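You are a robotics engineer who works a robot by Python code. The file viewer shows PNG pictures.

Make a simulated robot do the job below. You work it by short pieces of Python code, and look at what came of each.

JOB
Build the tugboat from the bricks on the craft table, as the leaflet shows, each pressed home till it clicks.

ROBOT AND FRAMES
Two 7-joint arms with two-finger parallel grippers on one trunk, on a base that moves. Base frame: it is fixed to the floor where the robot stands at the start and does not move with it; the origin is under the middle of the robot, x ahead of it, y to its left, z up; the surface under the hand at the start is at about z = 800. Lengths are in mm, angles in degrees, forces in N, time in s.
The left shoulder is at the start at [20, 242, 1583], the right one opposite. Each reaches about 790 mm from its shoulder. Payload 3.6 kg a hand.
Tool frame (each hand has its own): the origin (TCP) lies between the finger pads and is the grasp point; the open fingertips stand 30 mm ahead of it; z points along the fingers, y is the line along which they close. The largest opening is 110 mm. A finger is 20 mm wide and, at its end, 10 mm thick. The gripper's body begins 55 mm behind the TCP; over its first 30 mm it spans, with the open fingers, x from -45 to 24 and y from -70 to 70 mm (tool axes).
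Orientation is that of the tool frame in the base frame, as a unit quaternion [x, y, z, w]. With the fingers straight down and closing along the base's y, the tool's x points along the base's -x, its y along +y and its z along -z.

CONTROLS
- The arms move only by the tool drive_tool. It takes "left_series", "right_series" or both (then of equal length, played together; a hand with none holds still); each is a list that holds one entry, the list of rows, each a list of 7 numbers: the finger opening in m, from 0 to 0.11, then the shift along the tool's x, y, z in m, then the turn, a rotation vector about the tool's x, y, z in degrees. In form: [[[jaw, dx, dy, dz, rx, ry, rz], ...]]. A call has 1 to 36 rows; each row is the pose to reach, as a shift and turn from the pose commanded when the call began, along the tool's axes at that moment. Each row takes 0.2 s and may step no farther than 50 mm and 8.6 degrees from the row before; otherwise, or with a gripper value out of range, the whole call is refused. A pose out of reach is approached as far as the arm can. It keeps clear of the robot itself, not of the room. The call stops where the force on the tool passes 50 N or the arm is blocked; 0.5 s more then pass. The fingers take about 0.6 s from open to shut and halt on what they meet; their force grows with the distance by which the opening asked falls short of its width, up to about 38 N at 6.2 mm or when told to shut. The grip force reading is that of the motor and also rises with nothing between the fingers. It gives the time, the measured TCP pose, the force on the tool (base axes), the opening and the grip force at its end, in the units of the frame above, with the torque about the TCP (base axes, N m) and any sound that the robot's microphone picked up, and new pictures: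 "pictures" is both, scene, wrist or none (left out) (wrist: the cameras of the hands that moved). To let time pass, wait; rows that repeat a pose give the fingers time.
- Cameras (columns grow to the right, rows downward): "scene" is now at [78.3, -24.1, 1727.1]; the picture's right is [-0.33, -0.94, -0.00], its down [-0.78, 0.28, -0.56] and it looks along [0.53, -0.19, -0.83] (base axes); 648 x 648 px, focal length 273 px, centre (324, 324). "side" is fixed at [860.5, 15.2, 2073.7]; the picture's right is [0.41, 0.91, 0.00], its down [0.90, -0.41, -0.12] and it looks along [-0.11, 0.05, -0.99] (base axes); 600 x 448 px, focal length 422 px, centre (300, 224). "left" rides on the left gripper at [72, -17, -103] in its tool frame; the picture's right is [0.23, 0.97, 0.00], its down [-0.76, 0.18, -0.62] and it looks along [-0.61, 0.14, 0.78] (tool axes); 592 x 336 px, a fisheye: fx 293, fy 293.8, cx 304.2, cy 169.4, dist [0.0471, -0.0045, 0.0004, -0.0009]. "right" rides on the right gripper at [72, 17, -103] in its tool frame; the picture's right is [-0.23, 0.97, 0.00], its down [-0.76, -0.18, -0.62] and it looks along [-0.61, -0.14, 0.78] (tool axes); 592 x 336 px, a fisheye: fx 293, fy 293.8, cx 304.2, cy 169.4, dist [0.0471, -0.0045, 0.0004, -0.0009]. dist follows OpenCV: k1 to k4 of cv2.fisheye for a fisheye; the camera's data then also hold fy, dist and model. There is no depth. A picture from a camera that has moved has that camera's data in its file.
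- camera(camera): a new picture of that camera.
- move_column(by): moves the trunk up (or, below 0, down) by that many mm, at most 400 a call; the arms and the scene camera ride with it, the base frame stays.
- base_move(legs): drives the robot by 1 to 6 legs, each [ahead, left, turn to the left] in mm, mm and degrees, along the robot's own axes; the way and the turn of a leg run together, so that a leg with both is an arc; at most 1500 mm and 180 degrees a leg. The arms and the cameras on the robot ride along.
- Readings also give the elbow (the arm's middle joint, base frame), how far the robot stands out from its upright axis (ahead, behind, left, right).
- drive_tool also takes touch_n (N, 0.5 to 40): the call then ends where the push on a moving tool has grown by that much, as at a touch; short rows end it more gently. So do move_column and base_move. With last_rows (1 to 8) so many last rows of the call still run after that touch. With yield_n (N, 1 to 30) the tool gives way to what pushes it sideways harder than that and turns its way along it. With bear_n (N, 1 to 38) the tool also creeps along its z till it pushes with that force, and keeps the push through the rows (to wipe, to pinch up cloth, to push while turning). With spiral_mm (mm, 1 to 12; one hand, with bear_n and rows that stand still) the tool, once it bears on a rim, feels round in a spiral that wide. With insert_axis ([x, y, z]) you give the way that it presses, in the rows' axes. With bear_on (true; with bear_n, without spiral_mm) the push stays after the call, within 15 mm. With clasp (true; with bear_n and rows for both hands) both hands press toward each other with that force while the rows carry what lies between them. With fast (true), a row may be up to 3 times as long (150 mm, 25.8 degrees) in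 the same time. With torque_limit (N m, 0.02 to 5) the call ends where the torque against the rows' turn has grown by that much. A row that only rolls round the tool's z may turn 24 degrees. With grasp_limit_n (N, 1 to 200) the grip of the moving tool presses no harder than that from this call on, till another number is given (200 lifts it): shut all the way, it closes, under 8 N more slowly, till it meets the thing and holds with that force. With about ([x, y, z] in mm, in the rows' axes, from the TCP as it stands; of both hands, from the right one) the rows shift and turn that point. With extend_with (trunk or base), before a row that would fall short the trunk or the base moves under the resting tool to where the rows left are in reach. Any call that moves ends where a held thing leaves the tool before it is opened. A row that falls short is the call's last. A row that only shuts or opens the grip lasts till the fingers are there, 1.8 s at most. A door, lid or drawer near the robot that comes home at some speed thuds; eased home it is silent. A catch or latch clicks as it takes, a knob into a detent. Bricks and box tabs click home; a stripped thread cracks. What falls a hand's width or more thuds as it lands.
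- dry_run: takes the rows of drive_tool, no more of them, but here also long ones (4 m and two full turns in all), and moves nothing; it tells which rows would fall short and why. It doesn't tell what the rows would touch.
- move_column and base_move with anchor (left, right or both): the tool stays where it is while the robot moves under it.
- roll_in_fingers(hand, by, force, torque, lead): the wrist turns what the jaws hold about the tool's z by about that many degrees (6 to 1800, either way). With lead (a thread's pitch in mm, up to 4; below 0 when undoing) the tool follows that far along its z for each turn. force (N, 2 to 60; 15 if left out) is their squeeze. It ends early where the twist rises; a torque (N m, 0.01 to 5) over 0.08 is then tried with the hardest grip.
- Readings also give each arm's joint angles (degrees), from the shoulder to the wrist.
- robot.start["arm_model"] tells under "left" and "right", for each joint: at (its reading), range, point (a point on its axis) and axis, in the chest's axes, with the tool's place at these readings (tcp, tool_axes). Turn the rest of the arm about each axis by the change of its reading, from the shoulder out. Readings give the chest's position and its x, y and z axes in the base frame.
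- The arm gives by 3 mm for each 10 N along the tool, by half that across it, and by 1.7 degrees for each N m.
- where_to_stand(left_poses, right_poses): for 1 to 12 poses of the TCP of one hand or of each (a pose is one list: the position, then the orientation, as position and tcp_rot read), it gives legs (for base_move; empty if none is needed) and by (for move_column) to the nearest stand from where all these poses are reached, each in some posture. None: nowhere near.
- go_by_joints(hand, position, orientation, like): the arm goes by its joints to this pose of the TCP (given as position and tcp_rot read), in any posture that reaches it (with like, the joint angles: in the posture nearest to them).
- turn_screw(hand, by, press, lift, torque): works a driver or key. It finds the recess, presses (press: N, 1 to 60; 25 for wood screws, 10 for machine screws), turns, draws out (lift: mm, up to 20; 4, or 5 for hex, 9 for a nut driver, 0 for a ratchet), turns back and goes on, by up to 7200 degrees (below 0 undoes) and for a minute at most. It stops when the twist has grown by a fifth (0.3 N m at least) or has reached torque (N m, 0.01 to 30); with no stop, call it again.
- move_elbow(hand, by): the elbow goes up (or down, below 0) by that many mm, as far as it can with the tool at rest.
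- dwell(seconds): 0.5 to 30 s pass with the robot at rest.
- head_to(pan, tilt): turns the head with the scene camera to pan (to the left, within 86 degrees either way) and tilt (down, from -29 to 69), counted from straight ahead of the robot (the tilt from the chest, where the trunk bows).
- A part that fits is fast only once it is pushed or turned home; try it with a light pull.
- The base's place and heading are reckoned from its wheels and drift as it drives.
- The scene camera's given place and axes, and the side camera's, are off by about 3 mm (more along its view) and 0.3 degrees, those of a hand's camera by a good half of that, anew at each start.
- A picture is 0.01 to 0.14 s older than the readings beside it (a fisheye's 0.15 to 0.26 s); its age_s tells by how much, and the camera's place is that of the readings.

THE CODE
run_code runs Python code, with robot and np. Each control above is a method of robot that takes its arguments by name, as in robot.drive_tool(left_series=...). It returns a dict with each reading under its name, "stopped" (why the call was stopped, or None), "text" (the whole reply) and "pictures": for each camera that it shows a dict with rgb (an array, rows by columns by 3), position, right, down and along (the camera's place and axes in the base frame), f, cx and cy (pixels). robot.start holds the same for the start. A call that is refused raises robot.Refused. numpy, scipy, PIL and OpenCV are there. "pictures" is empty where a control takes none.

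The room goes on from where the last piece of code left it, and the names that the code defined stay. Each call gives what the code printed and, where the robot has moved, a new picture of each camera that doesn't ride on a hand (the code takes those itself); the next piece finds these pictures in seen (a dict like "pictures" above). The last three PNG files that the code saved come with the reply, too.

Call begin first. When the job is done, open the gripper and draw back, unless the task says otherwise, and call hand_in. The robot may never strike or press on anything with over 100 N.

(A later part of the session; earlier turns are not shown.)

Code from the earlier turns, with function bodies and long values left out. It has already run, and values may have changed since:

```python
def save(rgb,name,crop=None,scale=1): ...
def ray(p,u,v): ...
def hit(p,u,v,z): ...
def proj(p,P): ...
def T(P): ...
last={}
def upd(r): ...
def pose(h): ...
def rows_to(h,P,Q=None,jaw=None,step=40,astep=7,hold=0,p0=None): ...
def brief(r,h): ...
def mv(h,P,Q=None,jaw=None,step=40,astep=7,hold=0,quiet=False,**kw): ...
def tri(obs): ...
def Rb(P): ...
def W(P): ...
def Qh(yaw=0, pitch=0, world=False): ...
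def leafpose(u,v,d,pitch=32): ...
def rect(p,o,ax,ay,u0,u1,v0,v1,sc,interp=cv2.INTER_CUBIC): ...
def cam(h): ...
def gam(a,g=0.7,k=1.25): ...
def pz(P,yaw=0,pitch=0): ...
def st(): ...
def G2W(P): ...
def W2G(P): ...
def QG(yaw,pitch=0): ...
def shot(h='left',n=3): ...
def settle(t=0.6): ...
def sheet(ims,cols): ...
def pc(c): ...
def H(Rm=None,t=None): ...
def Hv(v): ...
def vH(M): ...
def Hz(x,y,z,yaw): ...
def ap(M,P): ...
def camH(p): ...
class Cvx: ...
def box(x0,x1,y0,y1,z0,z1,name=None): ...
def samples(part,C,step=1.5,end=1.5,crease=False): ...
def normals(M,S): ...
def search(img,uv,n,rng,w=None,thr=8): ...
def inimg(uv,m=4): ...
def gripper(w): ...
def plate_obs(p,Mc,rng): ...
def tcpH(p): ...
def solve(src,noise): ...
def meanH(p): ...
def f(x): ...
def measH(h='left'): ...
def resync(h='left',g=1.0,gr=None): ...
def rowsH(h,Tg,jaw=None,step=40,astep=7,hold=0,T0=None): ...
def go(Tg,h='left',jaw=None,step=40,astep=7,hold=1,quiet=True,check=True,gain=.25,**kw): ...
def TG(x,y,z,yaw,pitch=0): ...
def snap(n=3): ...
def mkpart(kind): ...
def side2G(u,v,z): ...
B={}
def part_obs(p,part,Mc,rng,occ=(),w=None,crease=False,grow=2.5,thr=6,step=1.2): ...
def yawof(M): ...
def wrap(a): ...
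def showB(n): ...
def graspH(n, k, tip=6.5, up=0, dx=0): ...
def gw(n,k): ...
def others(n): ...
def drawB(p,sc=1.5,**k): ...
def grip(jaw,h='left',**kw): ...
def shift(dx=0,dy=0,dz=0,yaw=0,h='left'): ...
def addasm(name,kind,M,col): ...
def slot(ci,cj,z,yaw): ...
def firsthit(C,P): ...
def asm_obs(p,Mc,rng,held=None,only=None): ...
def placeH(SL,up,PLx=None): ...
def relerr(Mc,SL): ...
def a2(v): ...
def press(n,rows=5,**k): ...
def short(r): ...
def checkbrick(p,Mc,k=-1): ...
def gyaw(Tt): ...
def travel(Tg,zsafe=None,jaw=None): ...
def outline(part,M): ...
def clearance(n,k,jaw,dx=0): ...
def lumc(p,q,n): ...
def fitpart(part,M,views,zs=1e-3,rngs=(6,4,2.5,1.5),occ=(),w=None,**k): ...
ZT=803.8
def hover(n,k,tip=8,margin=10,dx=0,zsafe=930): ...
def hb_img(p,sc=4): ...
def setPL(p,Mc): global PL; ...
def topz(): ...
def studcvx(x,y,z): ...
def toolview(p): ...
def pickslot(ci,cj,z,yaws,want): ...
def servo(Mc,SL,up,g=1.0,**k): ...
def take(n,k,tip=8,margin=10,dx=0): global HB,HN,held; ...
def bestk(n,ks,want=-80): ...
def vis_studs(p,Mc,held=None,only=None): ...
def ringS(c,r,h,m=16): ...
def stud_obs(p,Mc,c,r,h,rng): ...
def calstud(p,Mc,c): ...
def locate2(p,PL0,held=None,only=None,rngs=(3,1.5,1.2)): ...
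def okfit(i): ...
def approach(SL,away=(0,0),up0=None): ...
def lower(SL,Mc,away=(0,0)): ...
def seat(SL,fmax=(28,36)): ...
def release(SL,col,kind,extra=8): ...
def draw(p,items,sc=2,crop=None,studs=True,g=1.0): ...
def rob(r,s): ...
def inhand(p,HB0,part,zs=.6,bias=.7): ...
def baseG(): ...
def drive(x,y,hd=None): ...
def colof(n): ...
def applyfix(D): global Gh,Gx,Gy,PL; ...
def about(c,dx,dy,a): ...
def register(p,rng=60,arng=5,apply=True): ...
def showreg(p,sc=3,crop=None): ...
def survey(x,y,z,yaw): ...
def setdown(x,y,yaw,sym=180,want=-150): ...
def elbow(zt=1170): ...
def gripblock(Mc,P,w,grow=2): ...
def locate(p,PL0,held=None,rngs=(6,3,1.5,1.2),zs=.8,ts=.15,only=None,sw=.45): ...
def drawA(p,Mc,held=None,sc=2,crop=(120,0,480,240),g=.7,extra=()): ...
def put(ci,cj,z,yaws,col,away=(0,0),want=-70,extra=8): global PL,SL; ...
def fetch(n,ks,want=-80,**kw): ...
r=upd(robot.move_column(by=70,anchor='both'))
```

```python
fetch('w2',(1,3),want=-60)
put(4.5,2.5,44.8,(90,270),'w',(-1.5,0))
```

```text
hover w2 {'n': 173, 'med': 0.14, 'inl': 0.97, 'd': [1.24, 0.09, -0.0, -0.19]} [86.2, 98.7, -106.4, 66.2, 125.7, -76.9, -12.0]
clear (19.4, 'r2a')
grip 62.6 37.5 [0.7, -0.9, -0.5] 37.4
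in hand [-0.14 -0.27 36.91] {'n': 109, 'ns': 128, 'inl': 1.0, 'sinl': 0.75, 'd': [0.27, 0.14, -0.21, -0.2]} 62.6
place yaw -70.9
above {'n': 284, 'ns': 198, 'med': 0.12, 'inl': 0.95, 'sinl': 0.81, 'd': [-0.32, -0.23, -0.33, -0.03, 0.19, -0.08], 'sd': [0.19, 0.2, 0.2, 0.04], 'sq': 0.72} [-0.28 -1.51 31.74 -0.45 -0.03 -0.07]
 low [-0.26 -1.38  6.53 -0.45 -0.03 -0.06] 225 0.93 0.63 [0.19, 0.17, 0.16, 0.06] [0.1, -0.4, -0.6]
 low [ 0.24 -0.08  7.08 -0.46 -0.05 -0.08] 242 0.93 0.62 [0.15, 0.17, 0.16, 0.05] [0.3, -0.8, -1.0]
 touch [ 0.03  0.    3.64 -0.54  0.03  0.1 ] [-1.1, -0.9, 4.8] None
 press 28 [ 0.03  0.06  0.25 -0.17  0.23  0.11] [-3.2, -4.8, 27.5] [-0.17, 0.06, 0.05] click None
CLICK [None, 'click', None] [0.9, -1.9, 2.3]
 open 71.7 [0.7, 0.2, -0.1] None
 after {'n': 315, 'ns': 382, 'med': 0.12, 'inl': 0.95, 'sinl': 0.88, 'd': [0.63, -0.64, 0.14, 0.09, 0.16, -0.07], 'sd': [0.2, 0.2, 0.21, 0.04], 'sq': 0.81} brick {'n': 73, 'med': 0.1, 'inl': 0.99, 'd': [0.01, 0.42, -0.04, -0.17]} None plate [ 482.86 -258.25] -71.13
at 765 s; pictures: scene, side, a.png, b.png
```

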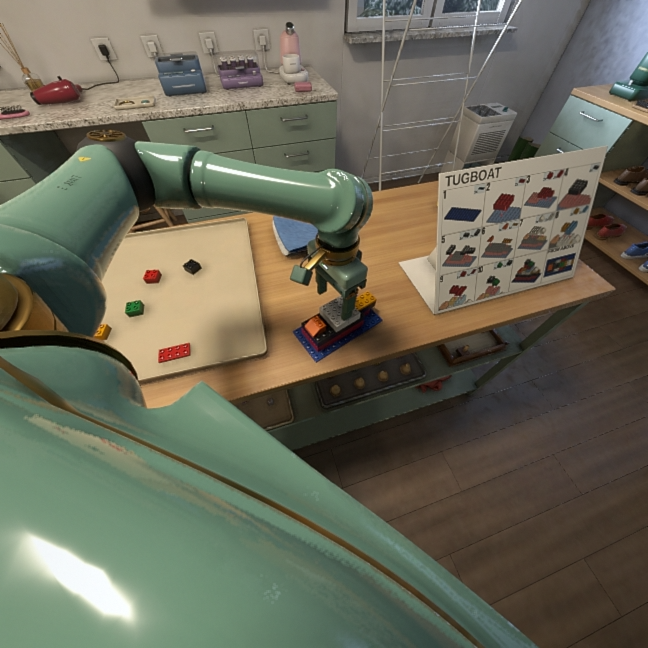

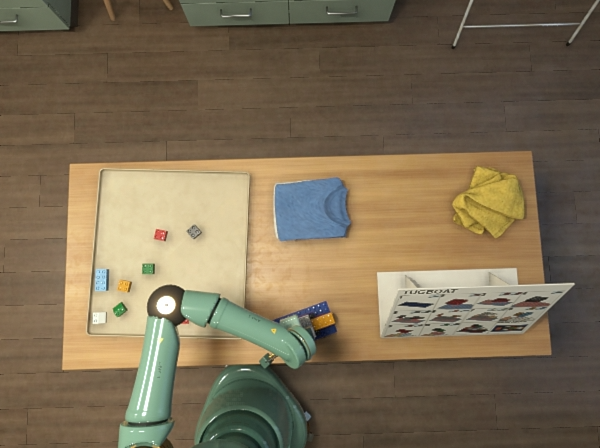

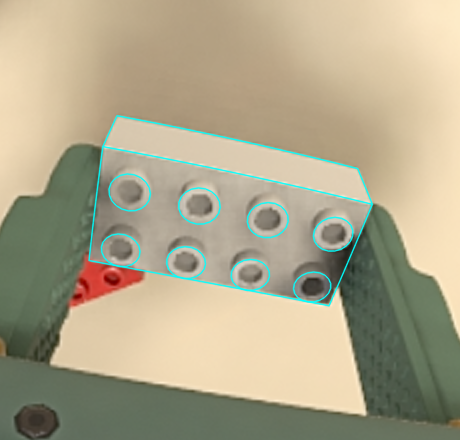

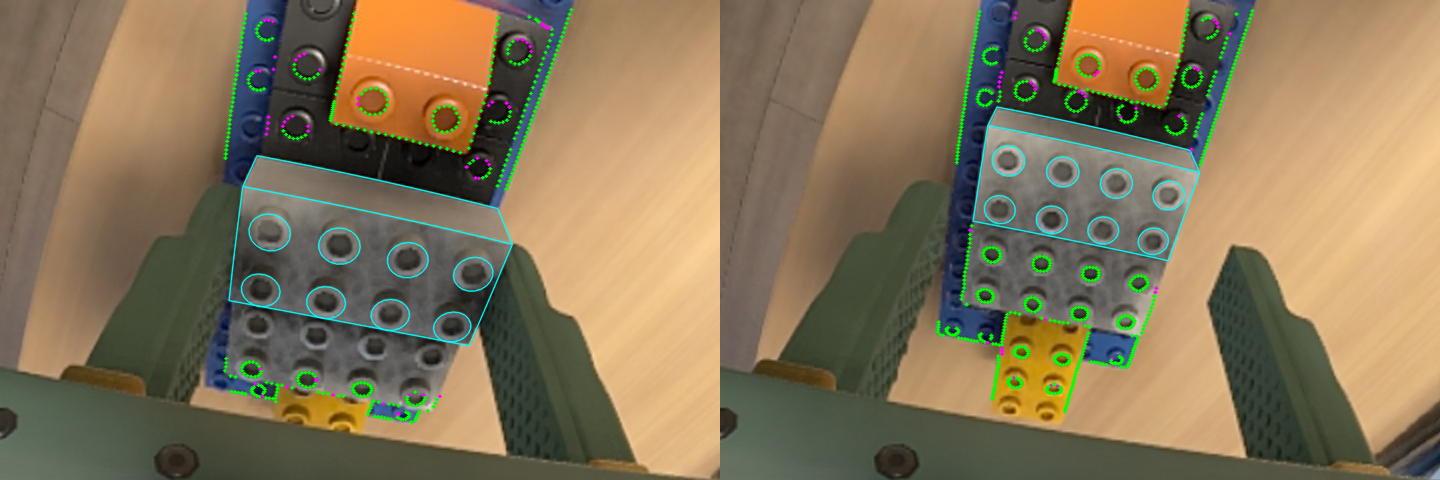

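```python
fetch('wslope',(0,),tip=5)
put(9.5,2.5,51.2,(0,),'w')
```

```text
hover wslope {'n': 109, 'med': 0.15, 'inl': 0.99, 'd': [2.09, -0.63, -0.0, 0.39]} [71.9, 138.7, -115.0, 109.1, 112.6, -51.6, -62.9]
clear (21.0, 'rim')
grip 30.8 38.1 [0.4, -0.6, 0.1] 34.7
in hand [ 0.81 -0.45 33.34] {'n': 64, 'ns': 23, 'inl': 1.0, 'sinl': 0.39, 'd': [-0.81, -0.45, 0.36, -0.35]} 30.8
place yaw -70.8
above {'n': 175, 'ns': 175, 'med': 0.09, 'inl': 0.98, 'sinl': 0.84, 'd': [-0.77, 0.95, 0.02, 0.1, 0.01, 0.03], 'sd': [0.29, 0.22, 0.23, 0.09], 'sq': 0.84} [ 0.54 -1.43 25.8  -0.14 -0.05 -0.16]
above [ 0.16 -0.61 25.33 -0.16 -0.06 -0.13]
 low [ 0.4   0.27  7.03  0.01 -0.05  0.23] 172 0.96 0.81 [0.25, 0.19, 0.21, 0.09] [0.5, 0.7, 0.2]
 low [ 0.38  0.31  6.98  0.01 -0.05  0.24] 169 0.96 0.79 [0.25, 0.19, 0.21, 0.09] [-0.8, 0.1, -0.3]
 low [ 0.22 -0.48  6.43  0.02 -0.06 -0.29] 170 0.98 0.85 [0.25, 0.19, 0.2, 0.08] [-0.1, 0.6, -0.3]
 low [-0.22  0.22  5.92  0.01 -0.02  0.24] 167 0.98 0.77 [0.26, 0.19, 0.21, 0.09] [-0.8, 0.1, 0.4]
 touch [ 0.04 -0.17  4.14  0.09 -0.22  0.04] [-1.0, 0.7, 4.8] None
 press 28 [ 0.13 -0.18  0.84  0.03 -0.24 -0.01] [-1.5, -0.3, 26.6] [-0.25, -0.01, -0.08] click None
CLICK [None, 'click', None] [-0.3, 0.1, 0.1]
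 open 39.4 [0.4, -0.2, -0.2] None
 after {'n': 214, 'ns': 231, 'med': 0.11, 'inl': 0.97, 'sinl': 0.88, 'd': [-0.87, 0.02, 0.29, 0.14, 0.13, -0.01], 'sd': [0.29, 0.26, 0.25, 0.09], 'sq': 0.85} brick {'n': 63, 'med': 0.12, 'inl': 0.97, 'd': [0.41, -0.12, 0.19, -0.05]} None plate [ 483.22 -256.49] -70.87
at 798 s; pictures: scene, side, a.png, b.png
```

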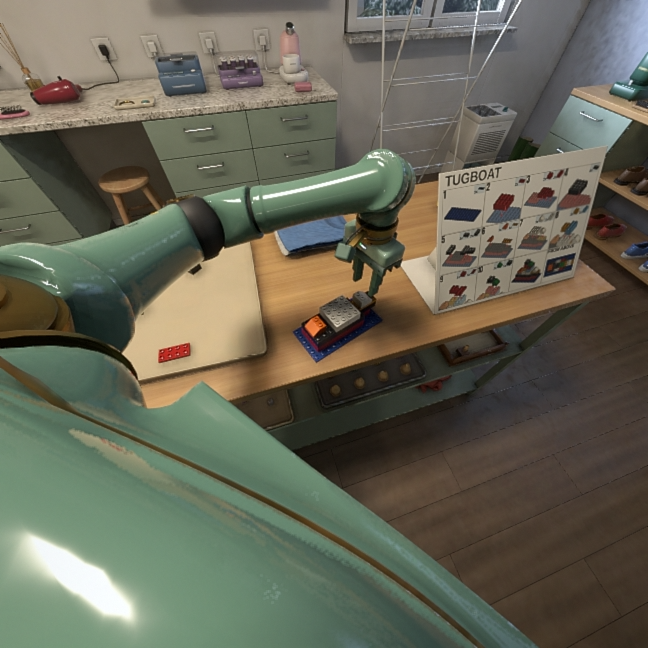

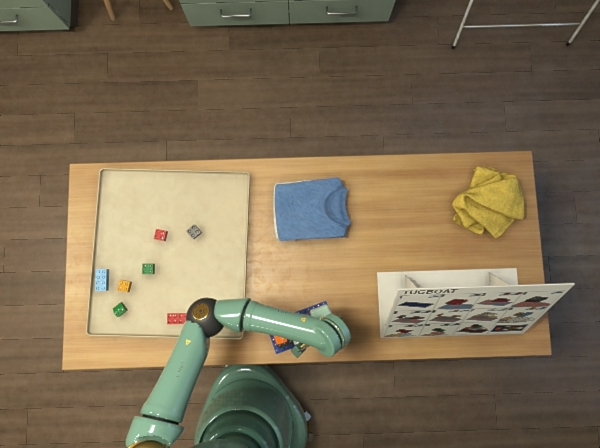

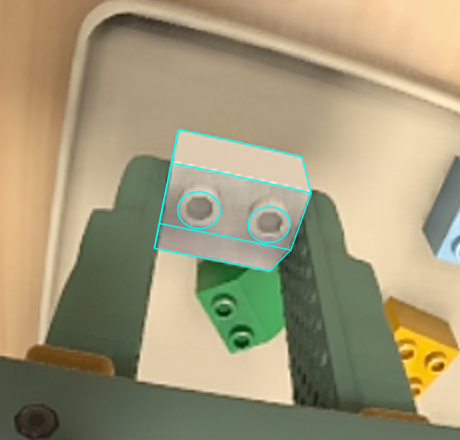

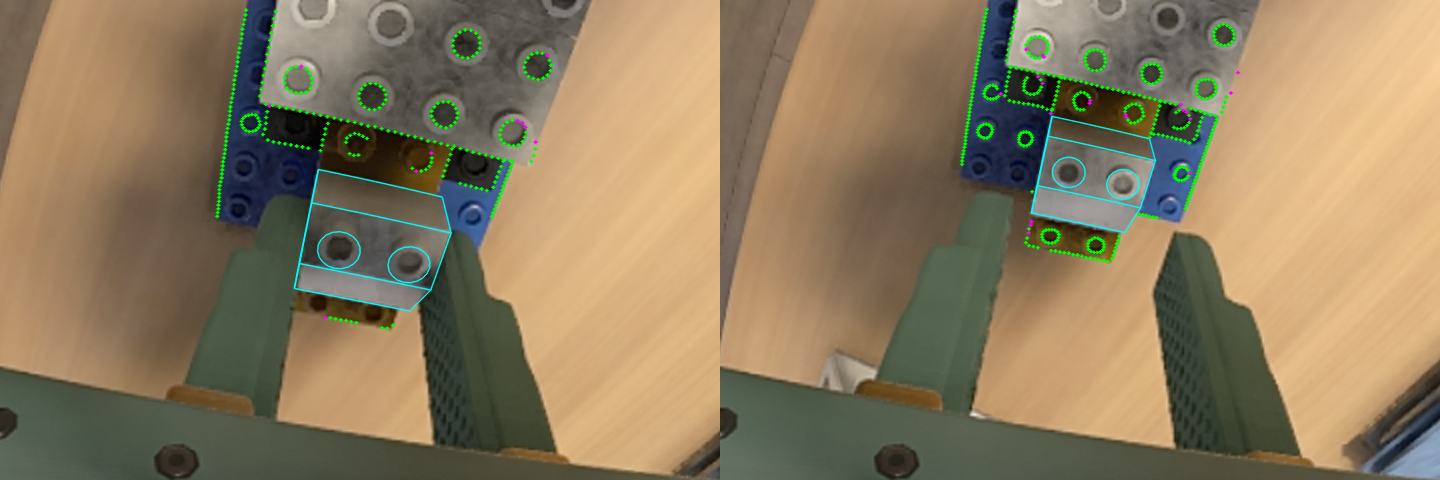

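```python
fetch('y2',(0,1,2,3),want=-20)
put(4.5,2.5,64,(0,90,180,270),'y')
```

```text
hover y2 {'n': 122, 'med': 0.15, 'inl': 0.98, 'd': [1.16, -0.29, -0.0, -0.42]} [57.9, 122.2, -99.2, 103.0, 118.7, -50.9, 25.9]
clear (19.2, 'blue')
grip 30.4 37.8 [0.9, -1.4, 1.2] 38.4
in hand [ 0.84 -0.27 37.61] {'n': 57, 'ns': 58, 'inl': 0.98, 'sinl': 0.67, 'd': [0.27, -0.84, -0.91, -0.2]} 30.4
place yaw -70.7
above {'n': 292, 'ns': 177, 'med': 0.13, 'inl': 0.95, 'sinl': 0.71, 'd': [-0.17, 0.3, -0.8, -0.16, 0.1, -0.07], 'sd': [0.26, 0.2, 0.21, 0.06], 'sq': 0.6} [-0.73 -0.73 18.91 -0.16  0.01  0.33]
above [-0.35  0.56 18.56  0.    0.38 -0.15]
 low [-0.01 -0.73  7.76  0.03  0.41 -0.13] 300 0.97 0.52 [0.27, 0.2, 0.19, 0.07] [0.5, -0.3, 0.3]
 low [-0.24 -0.1   7.14  0.04  0.42 -0.13] 296 0.96 0.48 [0.28, 0.19, 0.19, 0.07] [0.4, -0.1, 0.0]
 touch [ 0.1   0.12  3.29  0.11  0.36 -0.14] [0.6, 0.0, 5.5] None
 press 28 [ 0.1   0.3  -0.06  0.1   0.35 -0.14] [-0.1, -1.0, 28.0] [-0.23, -0.01, 0.01] click None
CLICK [None, 'click', None] [1.5, 0.0, 2.9]
 open 39.5 [0.0, -0.3, 0.1] None
 after {'n': 401, 'ns': 326, 'med': 0.15, 'inl': 0.93, 'sinl': 0.81, 'd': [-0.57, 1.54, -0.0, 0.05, 0.12, -0.07], 'sd': [0.28, 0.23, 0.23, 0.04], 'sq': 0.75} brick {'n': 68, 'med': 0.15, 'inl': 0.97, 'd': [0.2, 0.26, -0.59, -0.12]} None plate [ 483.83 -257.1 ] -70.91
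at 825 s; pictures: scene, side, a.png, b.png
```

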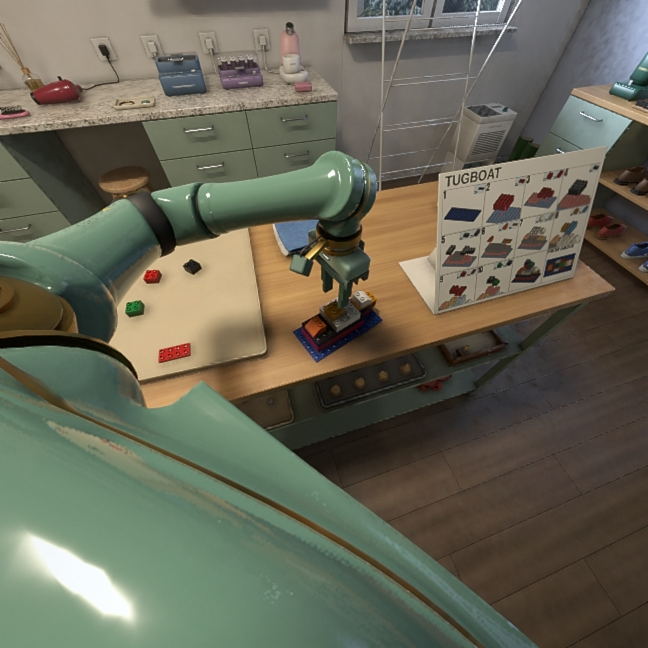

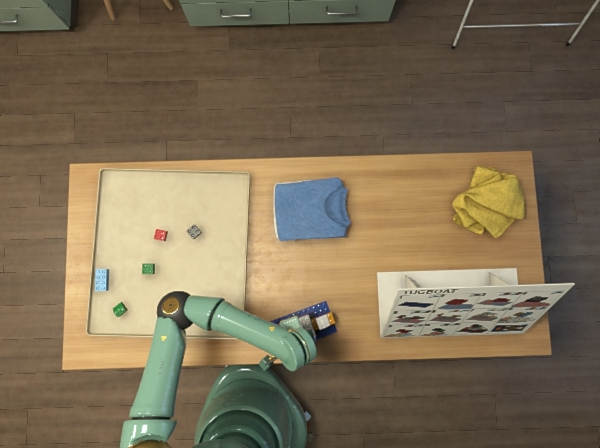

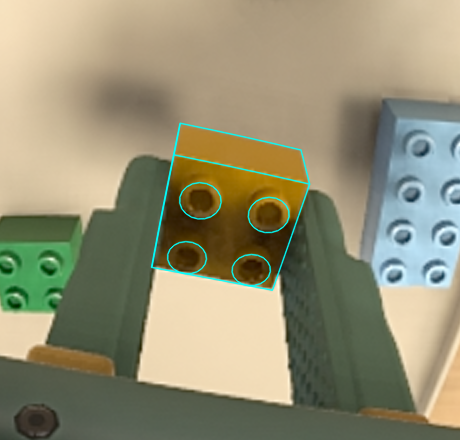

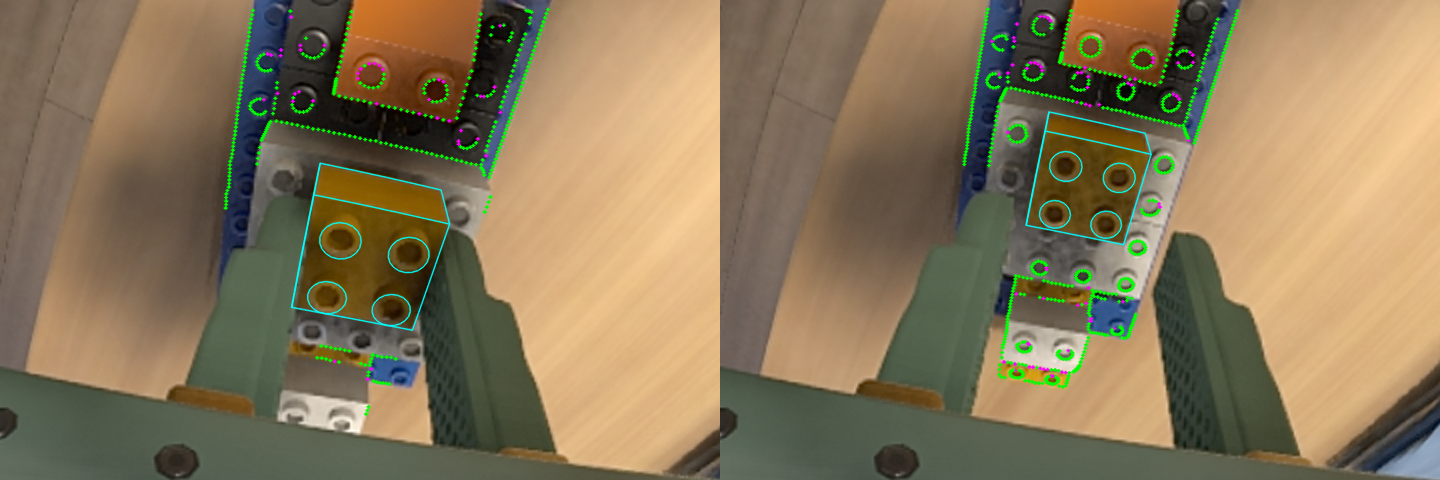

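```python
print(last['left_elbow'],last['left_joint angles'])
fetch('blue',(1,3),want=-80)
put(6.5,2.5,64,(90,270),'b',(1.5,0))
```

```text
[919.1, -295.9, 1082.7] [67.7, 47.4, -61.7, 114.9, 118.9, -128.3, 86.9]
hover blue {'n': 172, 'med': 0.14, 'inl': 0.99, 'd': [1.55, 0.88, 0.0, 0.07]} [70.1, 122.3, -107.3, 88.3, 126.5, -59.2, -66.1]
clear (21.5, 'rim')
grip 62.2 38.2 [0.5, 0.1, 0.7] 38.2
in hand [-0.04 -0.27 37.32] {'n': 109, 'ns': 126, 'inl': 1.0, 'sinl': 0.73, 'd': [0.27, 0.04, -0.62, -0.09]} 62.2
place yaw -70.8
above {'n': 224, 'ns': 128, 'med': 0.16, 'inl': 0.86, 'sinl': 0.7, 'd': [-0.4, -0.5, -0.38, 0.01, 0.17, -0.09], 'sd': [0.29, 0.23, 0.23, 0.09], 'sq': 0.7} [-0.53  1.56 32.14 -0.07  0.05 -0.1 ]
 low [ 0.48  1.12  5.92 -0.04  0.01 -0.17] 233 0.88 0.63 [0.22, 0.18, 0.18, 0.07] [0.4, 1.3, -1.0]
 low [-0.21  0.72  6.5  -0.11  0.01  0.35] 234 0.86 0.65 [0.22, 0.18, 0.18, 0.06] [-0.2, 0.1, -0.6]
 low [-0.04 -0.25  6.98 -0.1   0.02 -0.15] 234 0.86 0.54 [0.23, 0.18, 0.18, 0.07] [-0.5, -0.9, -0.5]
 touch [ 0.13 -0.06  3.53 -0.12  0.04 -0.09] [0.8, -0.9, 3.1] None
 press 28 [ 0.08 -0.04  0.23  0.15  0.01 -0.02] [-0.8, -2.7, 26.7] [-0.16, 0.05, 0.01] click None
CLICK [None, 'click', None] [-0.9, -0.6, 1.0]
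 open 71.3 [0.2, -0.4, -0.5] None
 after {'n': 327, 'ns': 212, 'med': 0.14, 'inl': 0.92, 'sinl': 0.77, 'd': [-0.51, -0.09, -0.36, -0.06, 0.05, -0.08], 'sd': [0.21, 0.24, 0.22, 0.05], 'sq': 0.68} brick {'n': 124, 'med': 0.1, 'inl': 0.97, 'd': [0.04, -0.06, -0.21, -0.14]} None plate [ 483.24 -257.52] -71.02
at 856 s; pictures: scene, side, a.png, b.png
```

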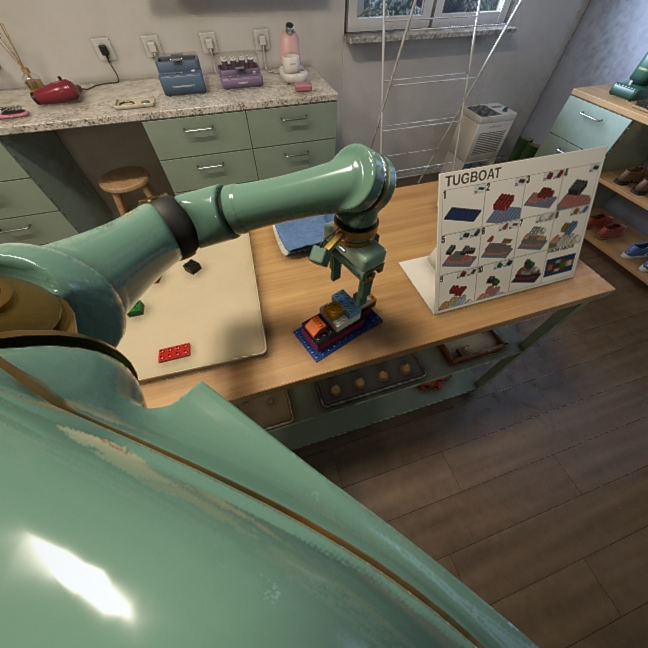

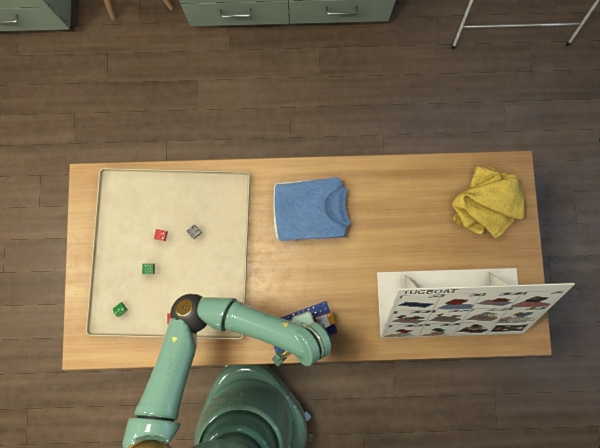

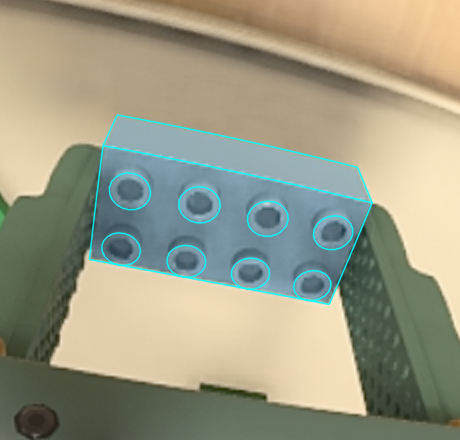

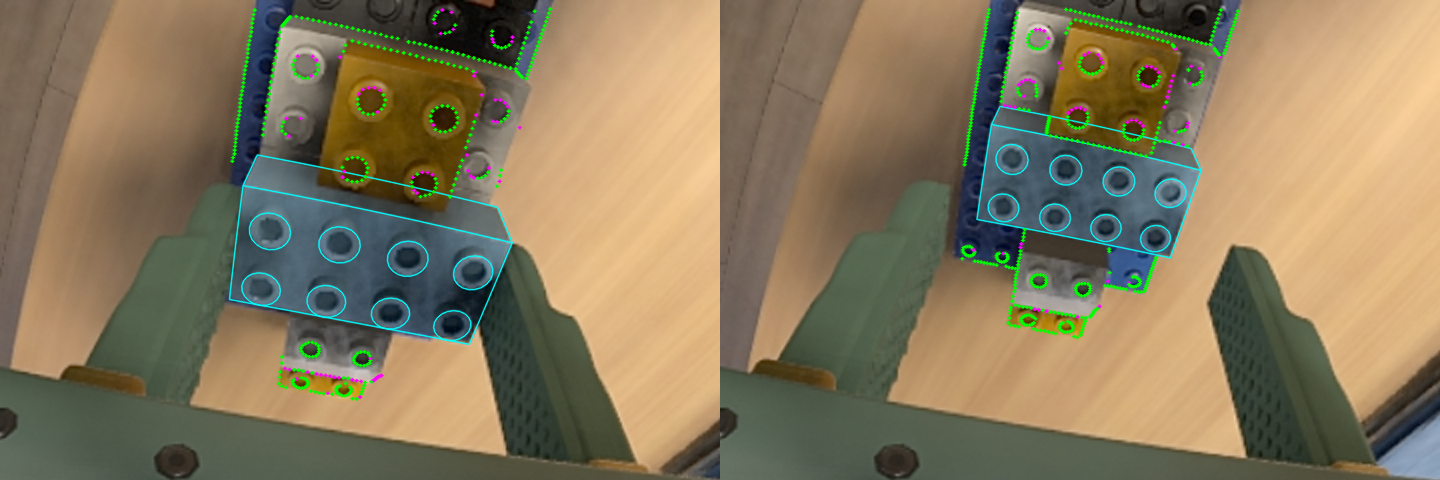

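```python
fetch('rplate',(1,3),want=-40,tip=1.6)
put(6.5,2.5,83.2,(90,270),'r')
```

```text
hover rplate {'n': 152, 'med': 0.12, 'inl': 1.0, 'd': [2.32, 0.54, -0.0, 0.1]} [50.1, 116.5, -88.5, 135.6, 85.8, -54.0, 92.8]
clear (42.4, 'rim')
grip 62.7 37.6 [0.6, 0.3, 0.9] 33.7
in hand [ 0.38 -0.29 31.78] {'n': 89, 'ns': 111, 'inl': 1.0, 'sinl': 0.68, 'd': [0.29, -0.38, -1.48, 0.14]} 62.7
place yaw -71.2
above {'n': 300, 'ns': 140, 'med': 0.15, 'inl': 0.92, 'sinl': 0.76, 'd': [-0.59, -0.32, -0.42, 0.02, 0.09, -0.02], 'sd': [0.25, 0.2, 0.2, 0.06], 'sq': 0.67} [-0.06  1.1  16.4   0.02  0.07  0.18]
above [-0.63 -0.86 16.1   0.06  0.06 -0.31]
 low [ 0.79 -0.07  6.92 -0.05  0.08  0.17] 285 0.91 0.6 [0.25, 0.19, 0.21, 0.07] [0.1, -0.4, 0.3]
 low [ 0.05 -0.06  6.86 -0.01  0.09  0.18] 289 0.89 0.51 [0.25, 0.2, 0.21, 0.07] [0.5, -0.5, 0.5]
 touch [ 0.11 -0.09  3.71 -0.03  0.09  0.12] [0.3, -1.1, 4.6] None
 press 28 [0.07 0.04 0.07 0.47 0.26 0.14] [-2.7, -2.9, 26.3] [-0.03, 0.0, -0.02] click None
CLICK [None, 'click', None] [1.9, 0.4, 3.2]
 open 71.3 [-0.6, 0.3, -0.8] None
 after {'n': 379, 'ns': 217, 'med': 0.14, 'inl': 0.9, 'sinl': 0.8, 'd': [-0.58, -0.12, 0.07, 0.15, 0.07, 0.06], 'sd': [0.26, 0.22, 0.25, 0.05], 'sq': 0.72} brick {'n': 101, 'med': 0.11, 'inl': 0.98, 'd': [0.1, -0.08, 0.03, 0.03]} None plate [ 484.17 -257.52] -70.87
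at 883 s; pictures: scene, side, a.png, b.png
```

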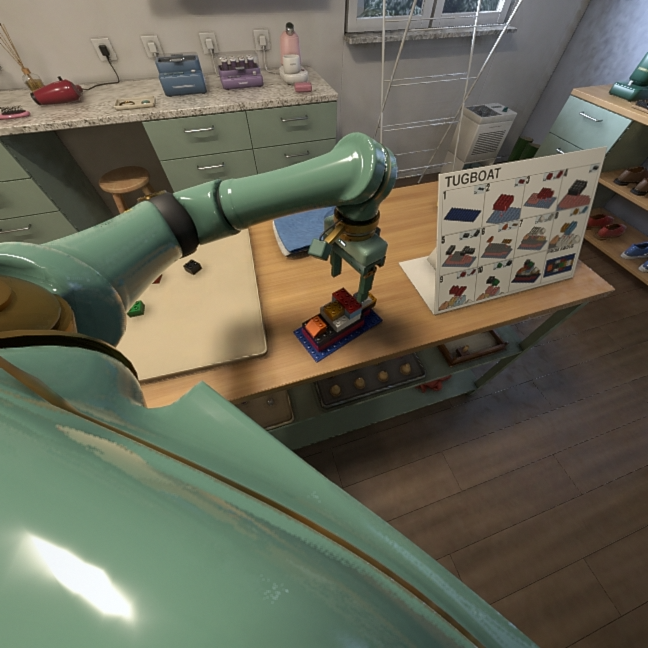

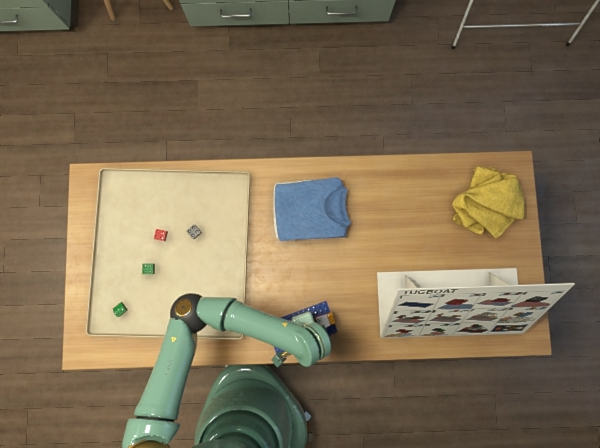

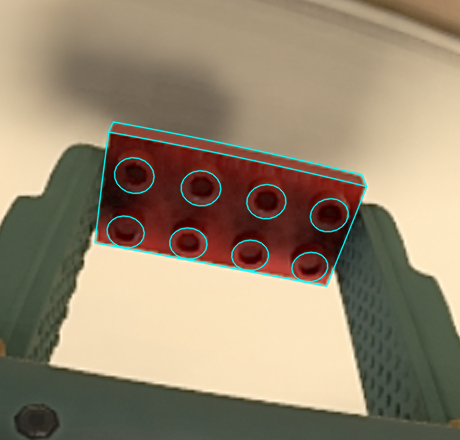

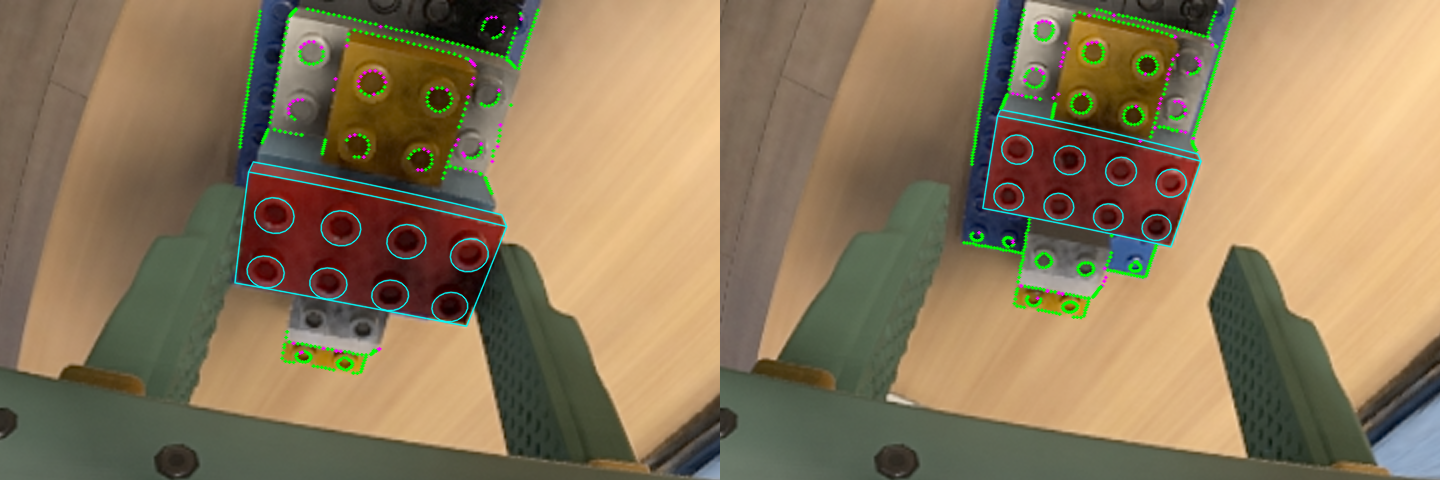

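```python
fetch('r2a',(0,1,2,3),want=-20)
put(4.5,2.5,83.2,(0,90,180,270),'r',(-1.3,0))
```

```text
hover r2a {'n': 122, 'med': 0.09, 'inl': 1.0, 'd': [0.98, -0.51, 0.0, 0.94]} [35.4, 95.2, -58.2, 71.1, 125.9, -73.7, 32.6]
clear (45.1, 'k2')
grip 30.2 38.1 [0.3, 0.3, -0.3] 38.2
in hand [ 0.66 -0.22 37.45] {'n': 56, 'ns': 62, 'inl': 1.0, 'sinl': 0.68, 'd': [0.22, -0.66, -0.75, 0.07]} 30.2
place yaw -70.9
above {'n': 332, 'ns': 165, 'med': 0.12, 'inl': 0.88, 'sinl': 0.7, 'd': [-0.18, -0.95, -0.24, -0.06, 0.05, -0.02], 'sd': [0.34, 0.23, 0.23, 0.06], 'sq': 0.52} [-0.97 -1.58 19.65  0.05 -0.21  0.04]
above [-0.5  -1.31 18.74  0.07 -0.2   0.08]
 low [ 0.48 -1.05  6.91 -0.01 -0.21  0.06] 333 0.94 0.5 [0.34, 0.21, 0.21, 0.06] [-0.5, -0.3, 0.4]
 low [-0.4  -0.03  6.42 -0.03 -0.2   0.07] 323 0.95 0.54 [0.34, 0.2, 0.21, 0.07] [0.3, -0.1, -0.6]
 touch [ 0.05  0.12  2.96 -0.16  0.24  0.22] [-1.8, -0.4, 5.0] None
 press 28 [ 0.09  0.1  -0.11 -0.07  0.25  0.15] [-3.0, -2.6, 27.5] [-0.27, 0.08, -0.01] click None
CLICK [None, 'click', None] [1.3, 1.0, 0.1]
 open 39.1 [0.2, -0.7, 0.0] None
 after {'n': 435, 'ns': 246, 'med': 0.15, 'inl': 0.93, 'sinl': 0.82, 'd': [0.34, -0.28, -0.33, 0.06, 0.02, -0.06], 'sd': [0.3, 0.26, 0.23, 0.05], 'sq': 0.7} brick {'n': 67, 'med': 0.13, 'inl': 0.99, 'd': [0.09, 0.13, -0.77, -0.15]} None plate [ 483.47 -258.25] -71.0
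at 911 s; pictures: scene, side, a.png, b.png
```

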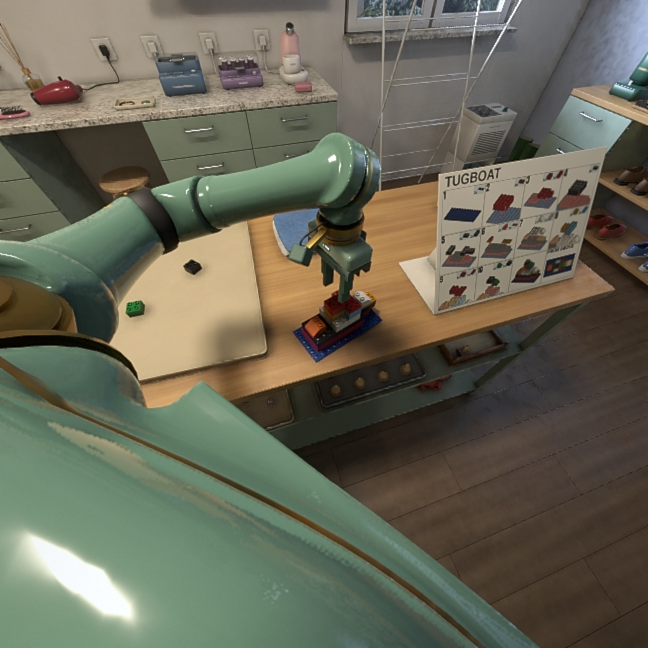

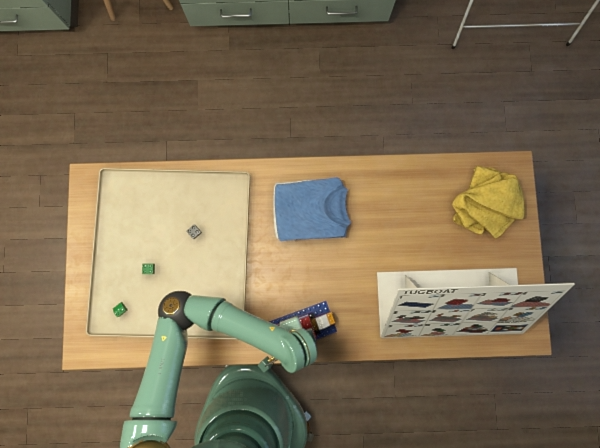

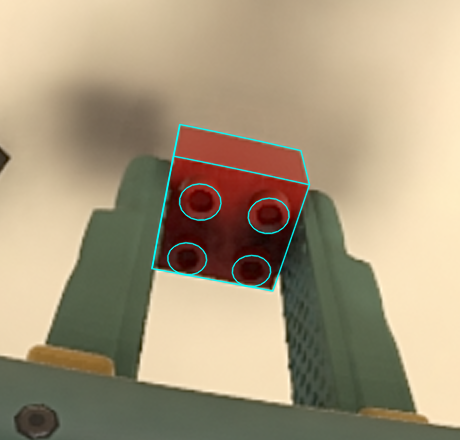

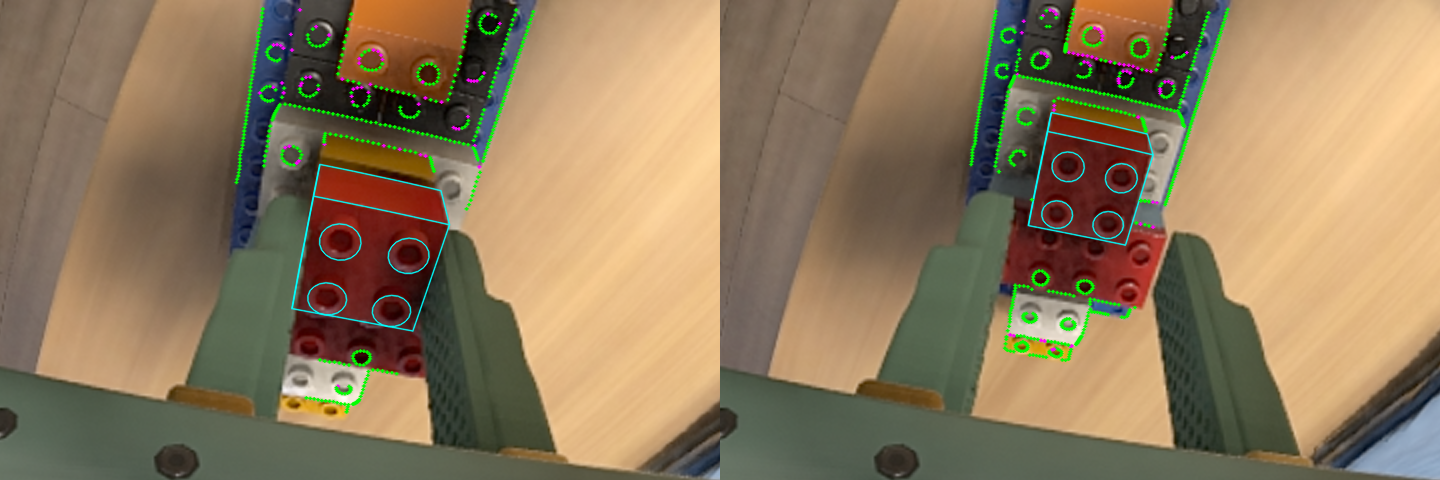

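```python
fetch('gslope',(0,),tip=8)
put(6.5,2.5,89.6,(0,),'g',(1.5,0))
```

```text
hover gslope {'n': 96, 'med': 0.17, 'inl': 0.92, 'd': [-0.8, -0.66, 0.0, -0.24]} [65.5, 132.1, -108.4, 114.4, 108.7, -49.4, 77.8]
clear (49.5, 'rim')
grip 30.3 37.6 [0.2, -0.5, 0.3] 37.6
in hand [ 1.71 -0.38 36.45] {'n': 67, 'ns': 26, 'inl': 1.0, 'sinl': 0.54, 'd': [-1.71, -0.38, 0.25, 0.06]} 30.3
place yaw -71.1
above {'n': 251, 'ns': 82, 'med': 0.12, 'inl': 0.91, 'sinl': 0.61, 'd': [-1.58, 0.7, 0.27, 0.02, 0.02, -0.02], 'sd': [0.29, 0.19, 0.23, 0.08], 'sq': 0.52} [ 2.17 -1.1  25.16  0.   -0.05  0.02]
above [ 1.77 -0.31 25.69  0.01 -0.04  0.03]
 low [ 0.96 -0.08  7.31  0.   -0.   -0.01] 296 0.92 0.52 [0.22, 0.17, 0.2, 0.07] [-0.1, 0.2, 0.7]
 low [ 1.36 -0.04  6.83 -0.01  0.02  0.  ] 297 0.89 0.48 [0.23, 0.17, 0.2, 0.07] [0.8, 0.3, -0.1]
 low [ 0.37 -0.17  6.39  0.01  0.    0.04] 303 0.9 0.53 [0.22, 0.17, 0.2, 0.07] [0.6, -0.4, 0.1]
 touch [-0.03 -0.09  4.2   0.03  0.    0.02] [-1.1, -0.7, 5.6] None
 press 28 [-0.02 -0.11  1.02  0.2  -0.03  0.01] [-1.4, -3.8, 26.5] [-0.29, 0.12, 0.0] click None
CLICK [None, 'click', None] [-0.7, 0.0, 0.4]
 open 39.3 [-0.3, -0.1, 0.0] None
 after {'n': 410, 'ns': 200, 'med': 0.11, 'inl': 0.95, 'sinl': 0.77, 'd': [0.5, -0.65, -0.47, 0.13, 0.05, 0.01], 'sd': [0.25, 0.18, 0.21, 0.05], 'sq': 0.69} brick {'n': 80, 'med': 0.13, 'inl': 0.99, 'd': [0.55, -0.08, -0.04, -0.28]} None plate [ 483.33 -257.36] -70.98
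at 941 s; pictures: scene, side, a.png, b.png
```

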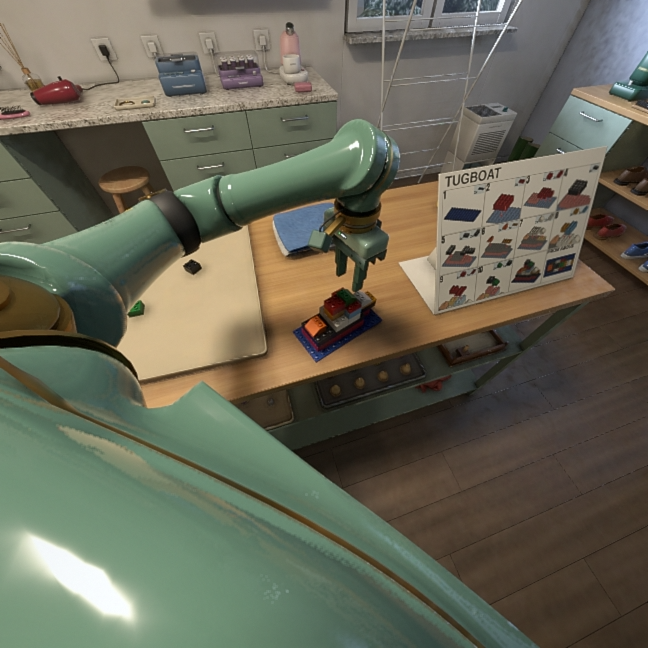

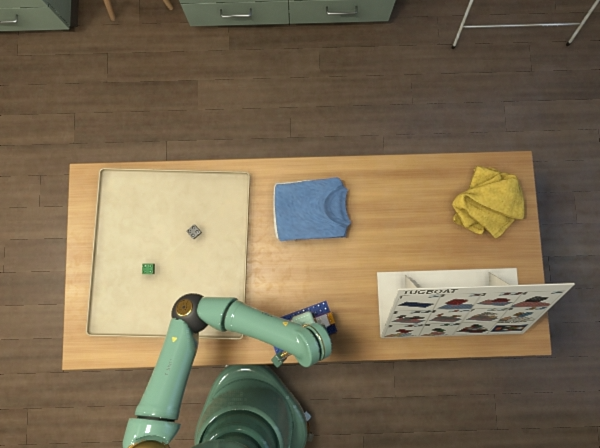

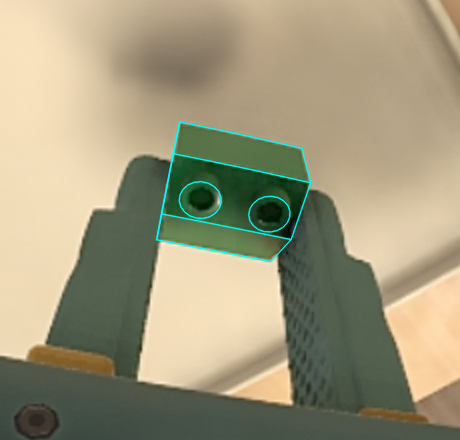

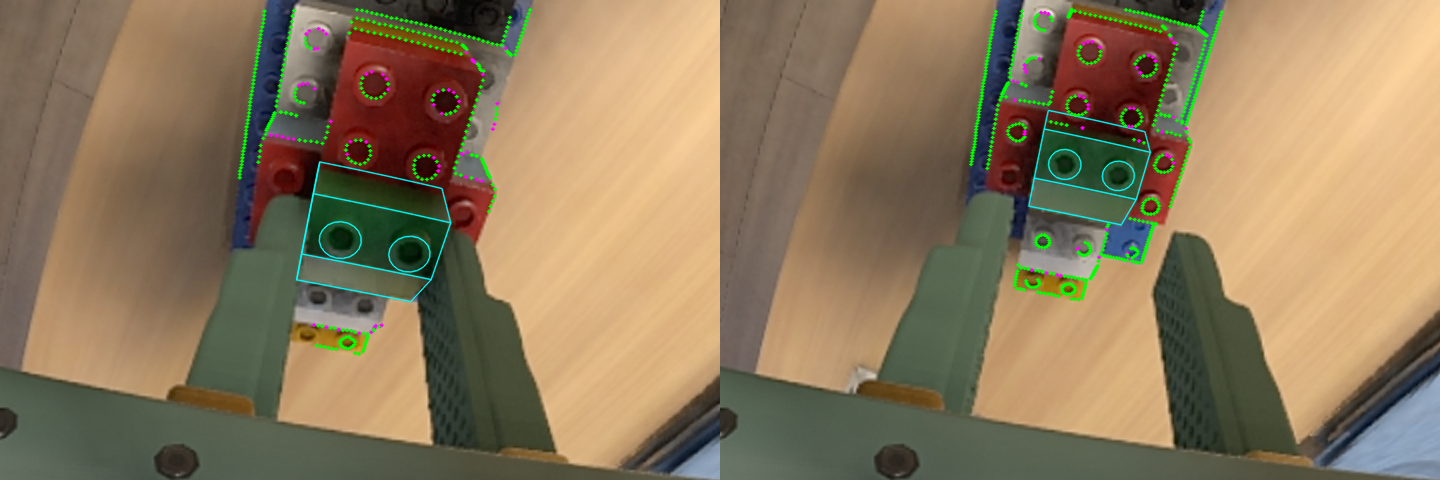

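```python
fetch('k2',(0,1,2,3),want=-40)
put(4.5,2.5,102.4,(0,90,180,270),'k',(-1.3,0))
```

```text
hover k2 {'n': 122, 'med': 0.1, 'inl': 0.99, 'd': [0.86, -0.36, -0.0, 2.01]} [25.0, 79.2, -24.4, 72.1, 111.1, -95.5, 15.8]
clear (126.0, 'rim')
grip 30.3 37.8 [1.0, -0.4, -0.2] 37.5
in hand [-0.27 -0.23 36.98] {'n': 55, 'ns': 56, 'inl': 1.0, 'sinl': 0.77, 'd': [0.23, 0.27, -0.28, -0.03]} 30.3
place yaw -70.9
above {'n': 358, 'ns': 195, 'med': 0.13, 'inl': 0.92, 'sinl': 0.7, 'd': [1.11, 1.09, 0.04, -0.04, -0.06, -0.07], 'sd': [0.31, 0.26, 0.25, 0.07], 'sq': 0.57} [ 1.3  -1.87 18.31  0.18  0.24 -0.12]
above [ 0.82 -1.69 18.99  0.19  0.23 -0.14]
 low [-0.64 -1.44  7.07  0.1   0.23  0.37] 360 0.89 0.5 [0.29, 0.24, 0.23, 0.06] [-0.7, -0.6, -0.7]
 low [-0.09 -0.18  6.7   0.08  0.21 -0.16] 356 0.9 0.56 [0.28, 0.24, 0.22, 0.06] [0.0, 0.7, -0.3]
 touch [ 0.08 -0.09  3.12  0.26  0.27 -0.11] [-0.1, 1.2, 5.2] None
 press 28 [ 0.13 -0.   -0.15  0.26  0.26 -0.07] [-1.0, -0.4, 28.9] [-0.2, 0.0, 0.04] click None
CLICK [None, 'click', None] [0.8, -1.2, 0.6]
 open 39.3 [0.8, 0.3, 0.2] None
 after {'n': 529, 'ns': 239, 'med': 0.12, 'inl': 0.93, 'sinl': 0.75, 'd': [0.19, -0.67, 0.29, -0.07, -0.03, -0.02], 'sd': [0.29, 0.23, 0.24, 0.05], 'sq': 0.59} brick {'n': 56, 'med': 0.12, 'inl': 0.93, 'd': [-0.11, 0.57, -1.47, -0.39]} None plate [ 483.55 -257.68] -71.08
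at 969 s; pictures: scene, side, a.png, b.png
```

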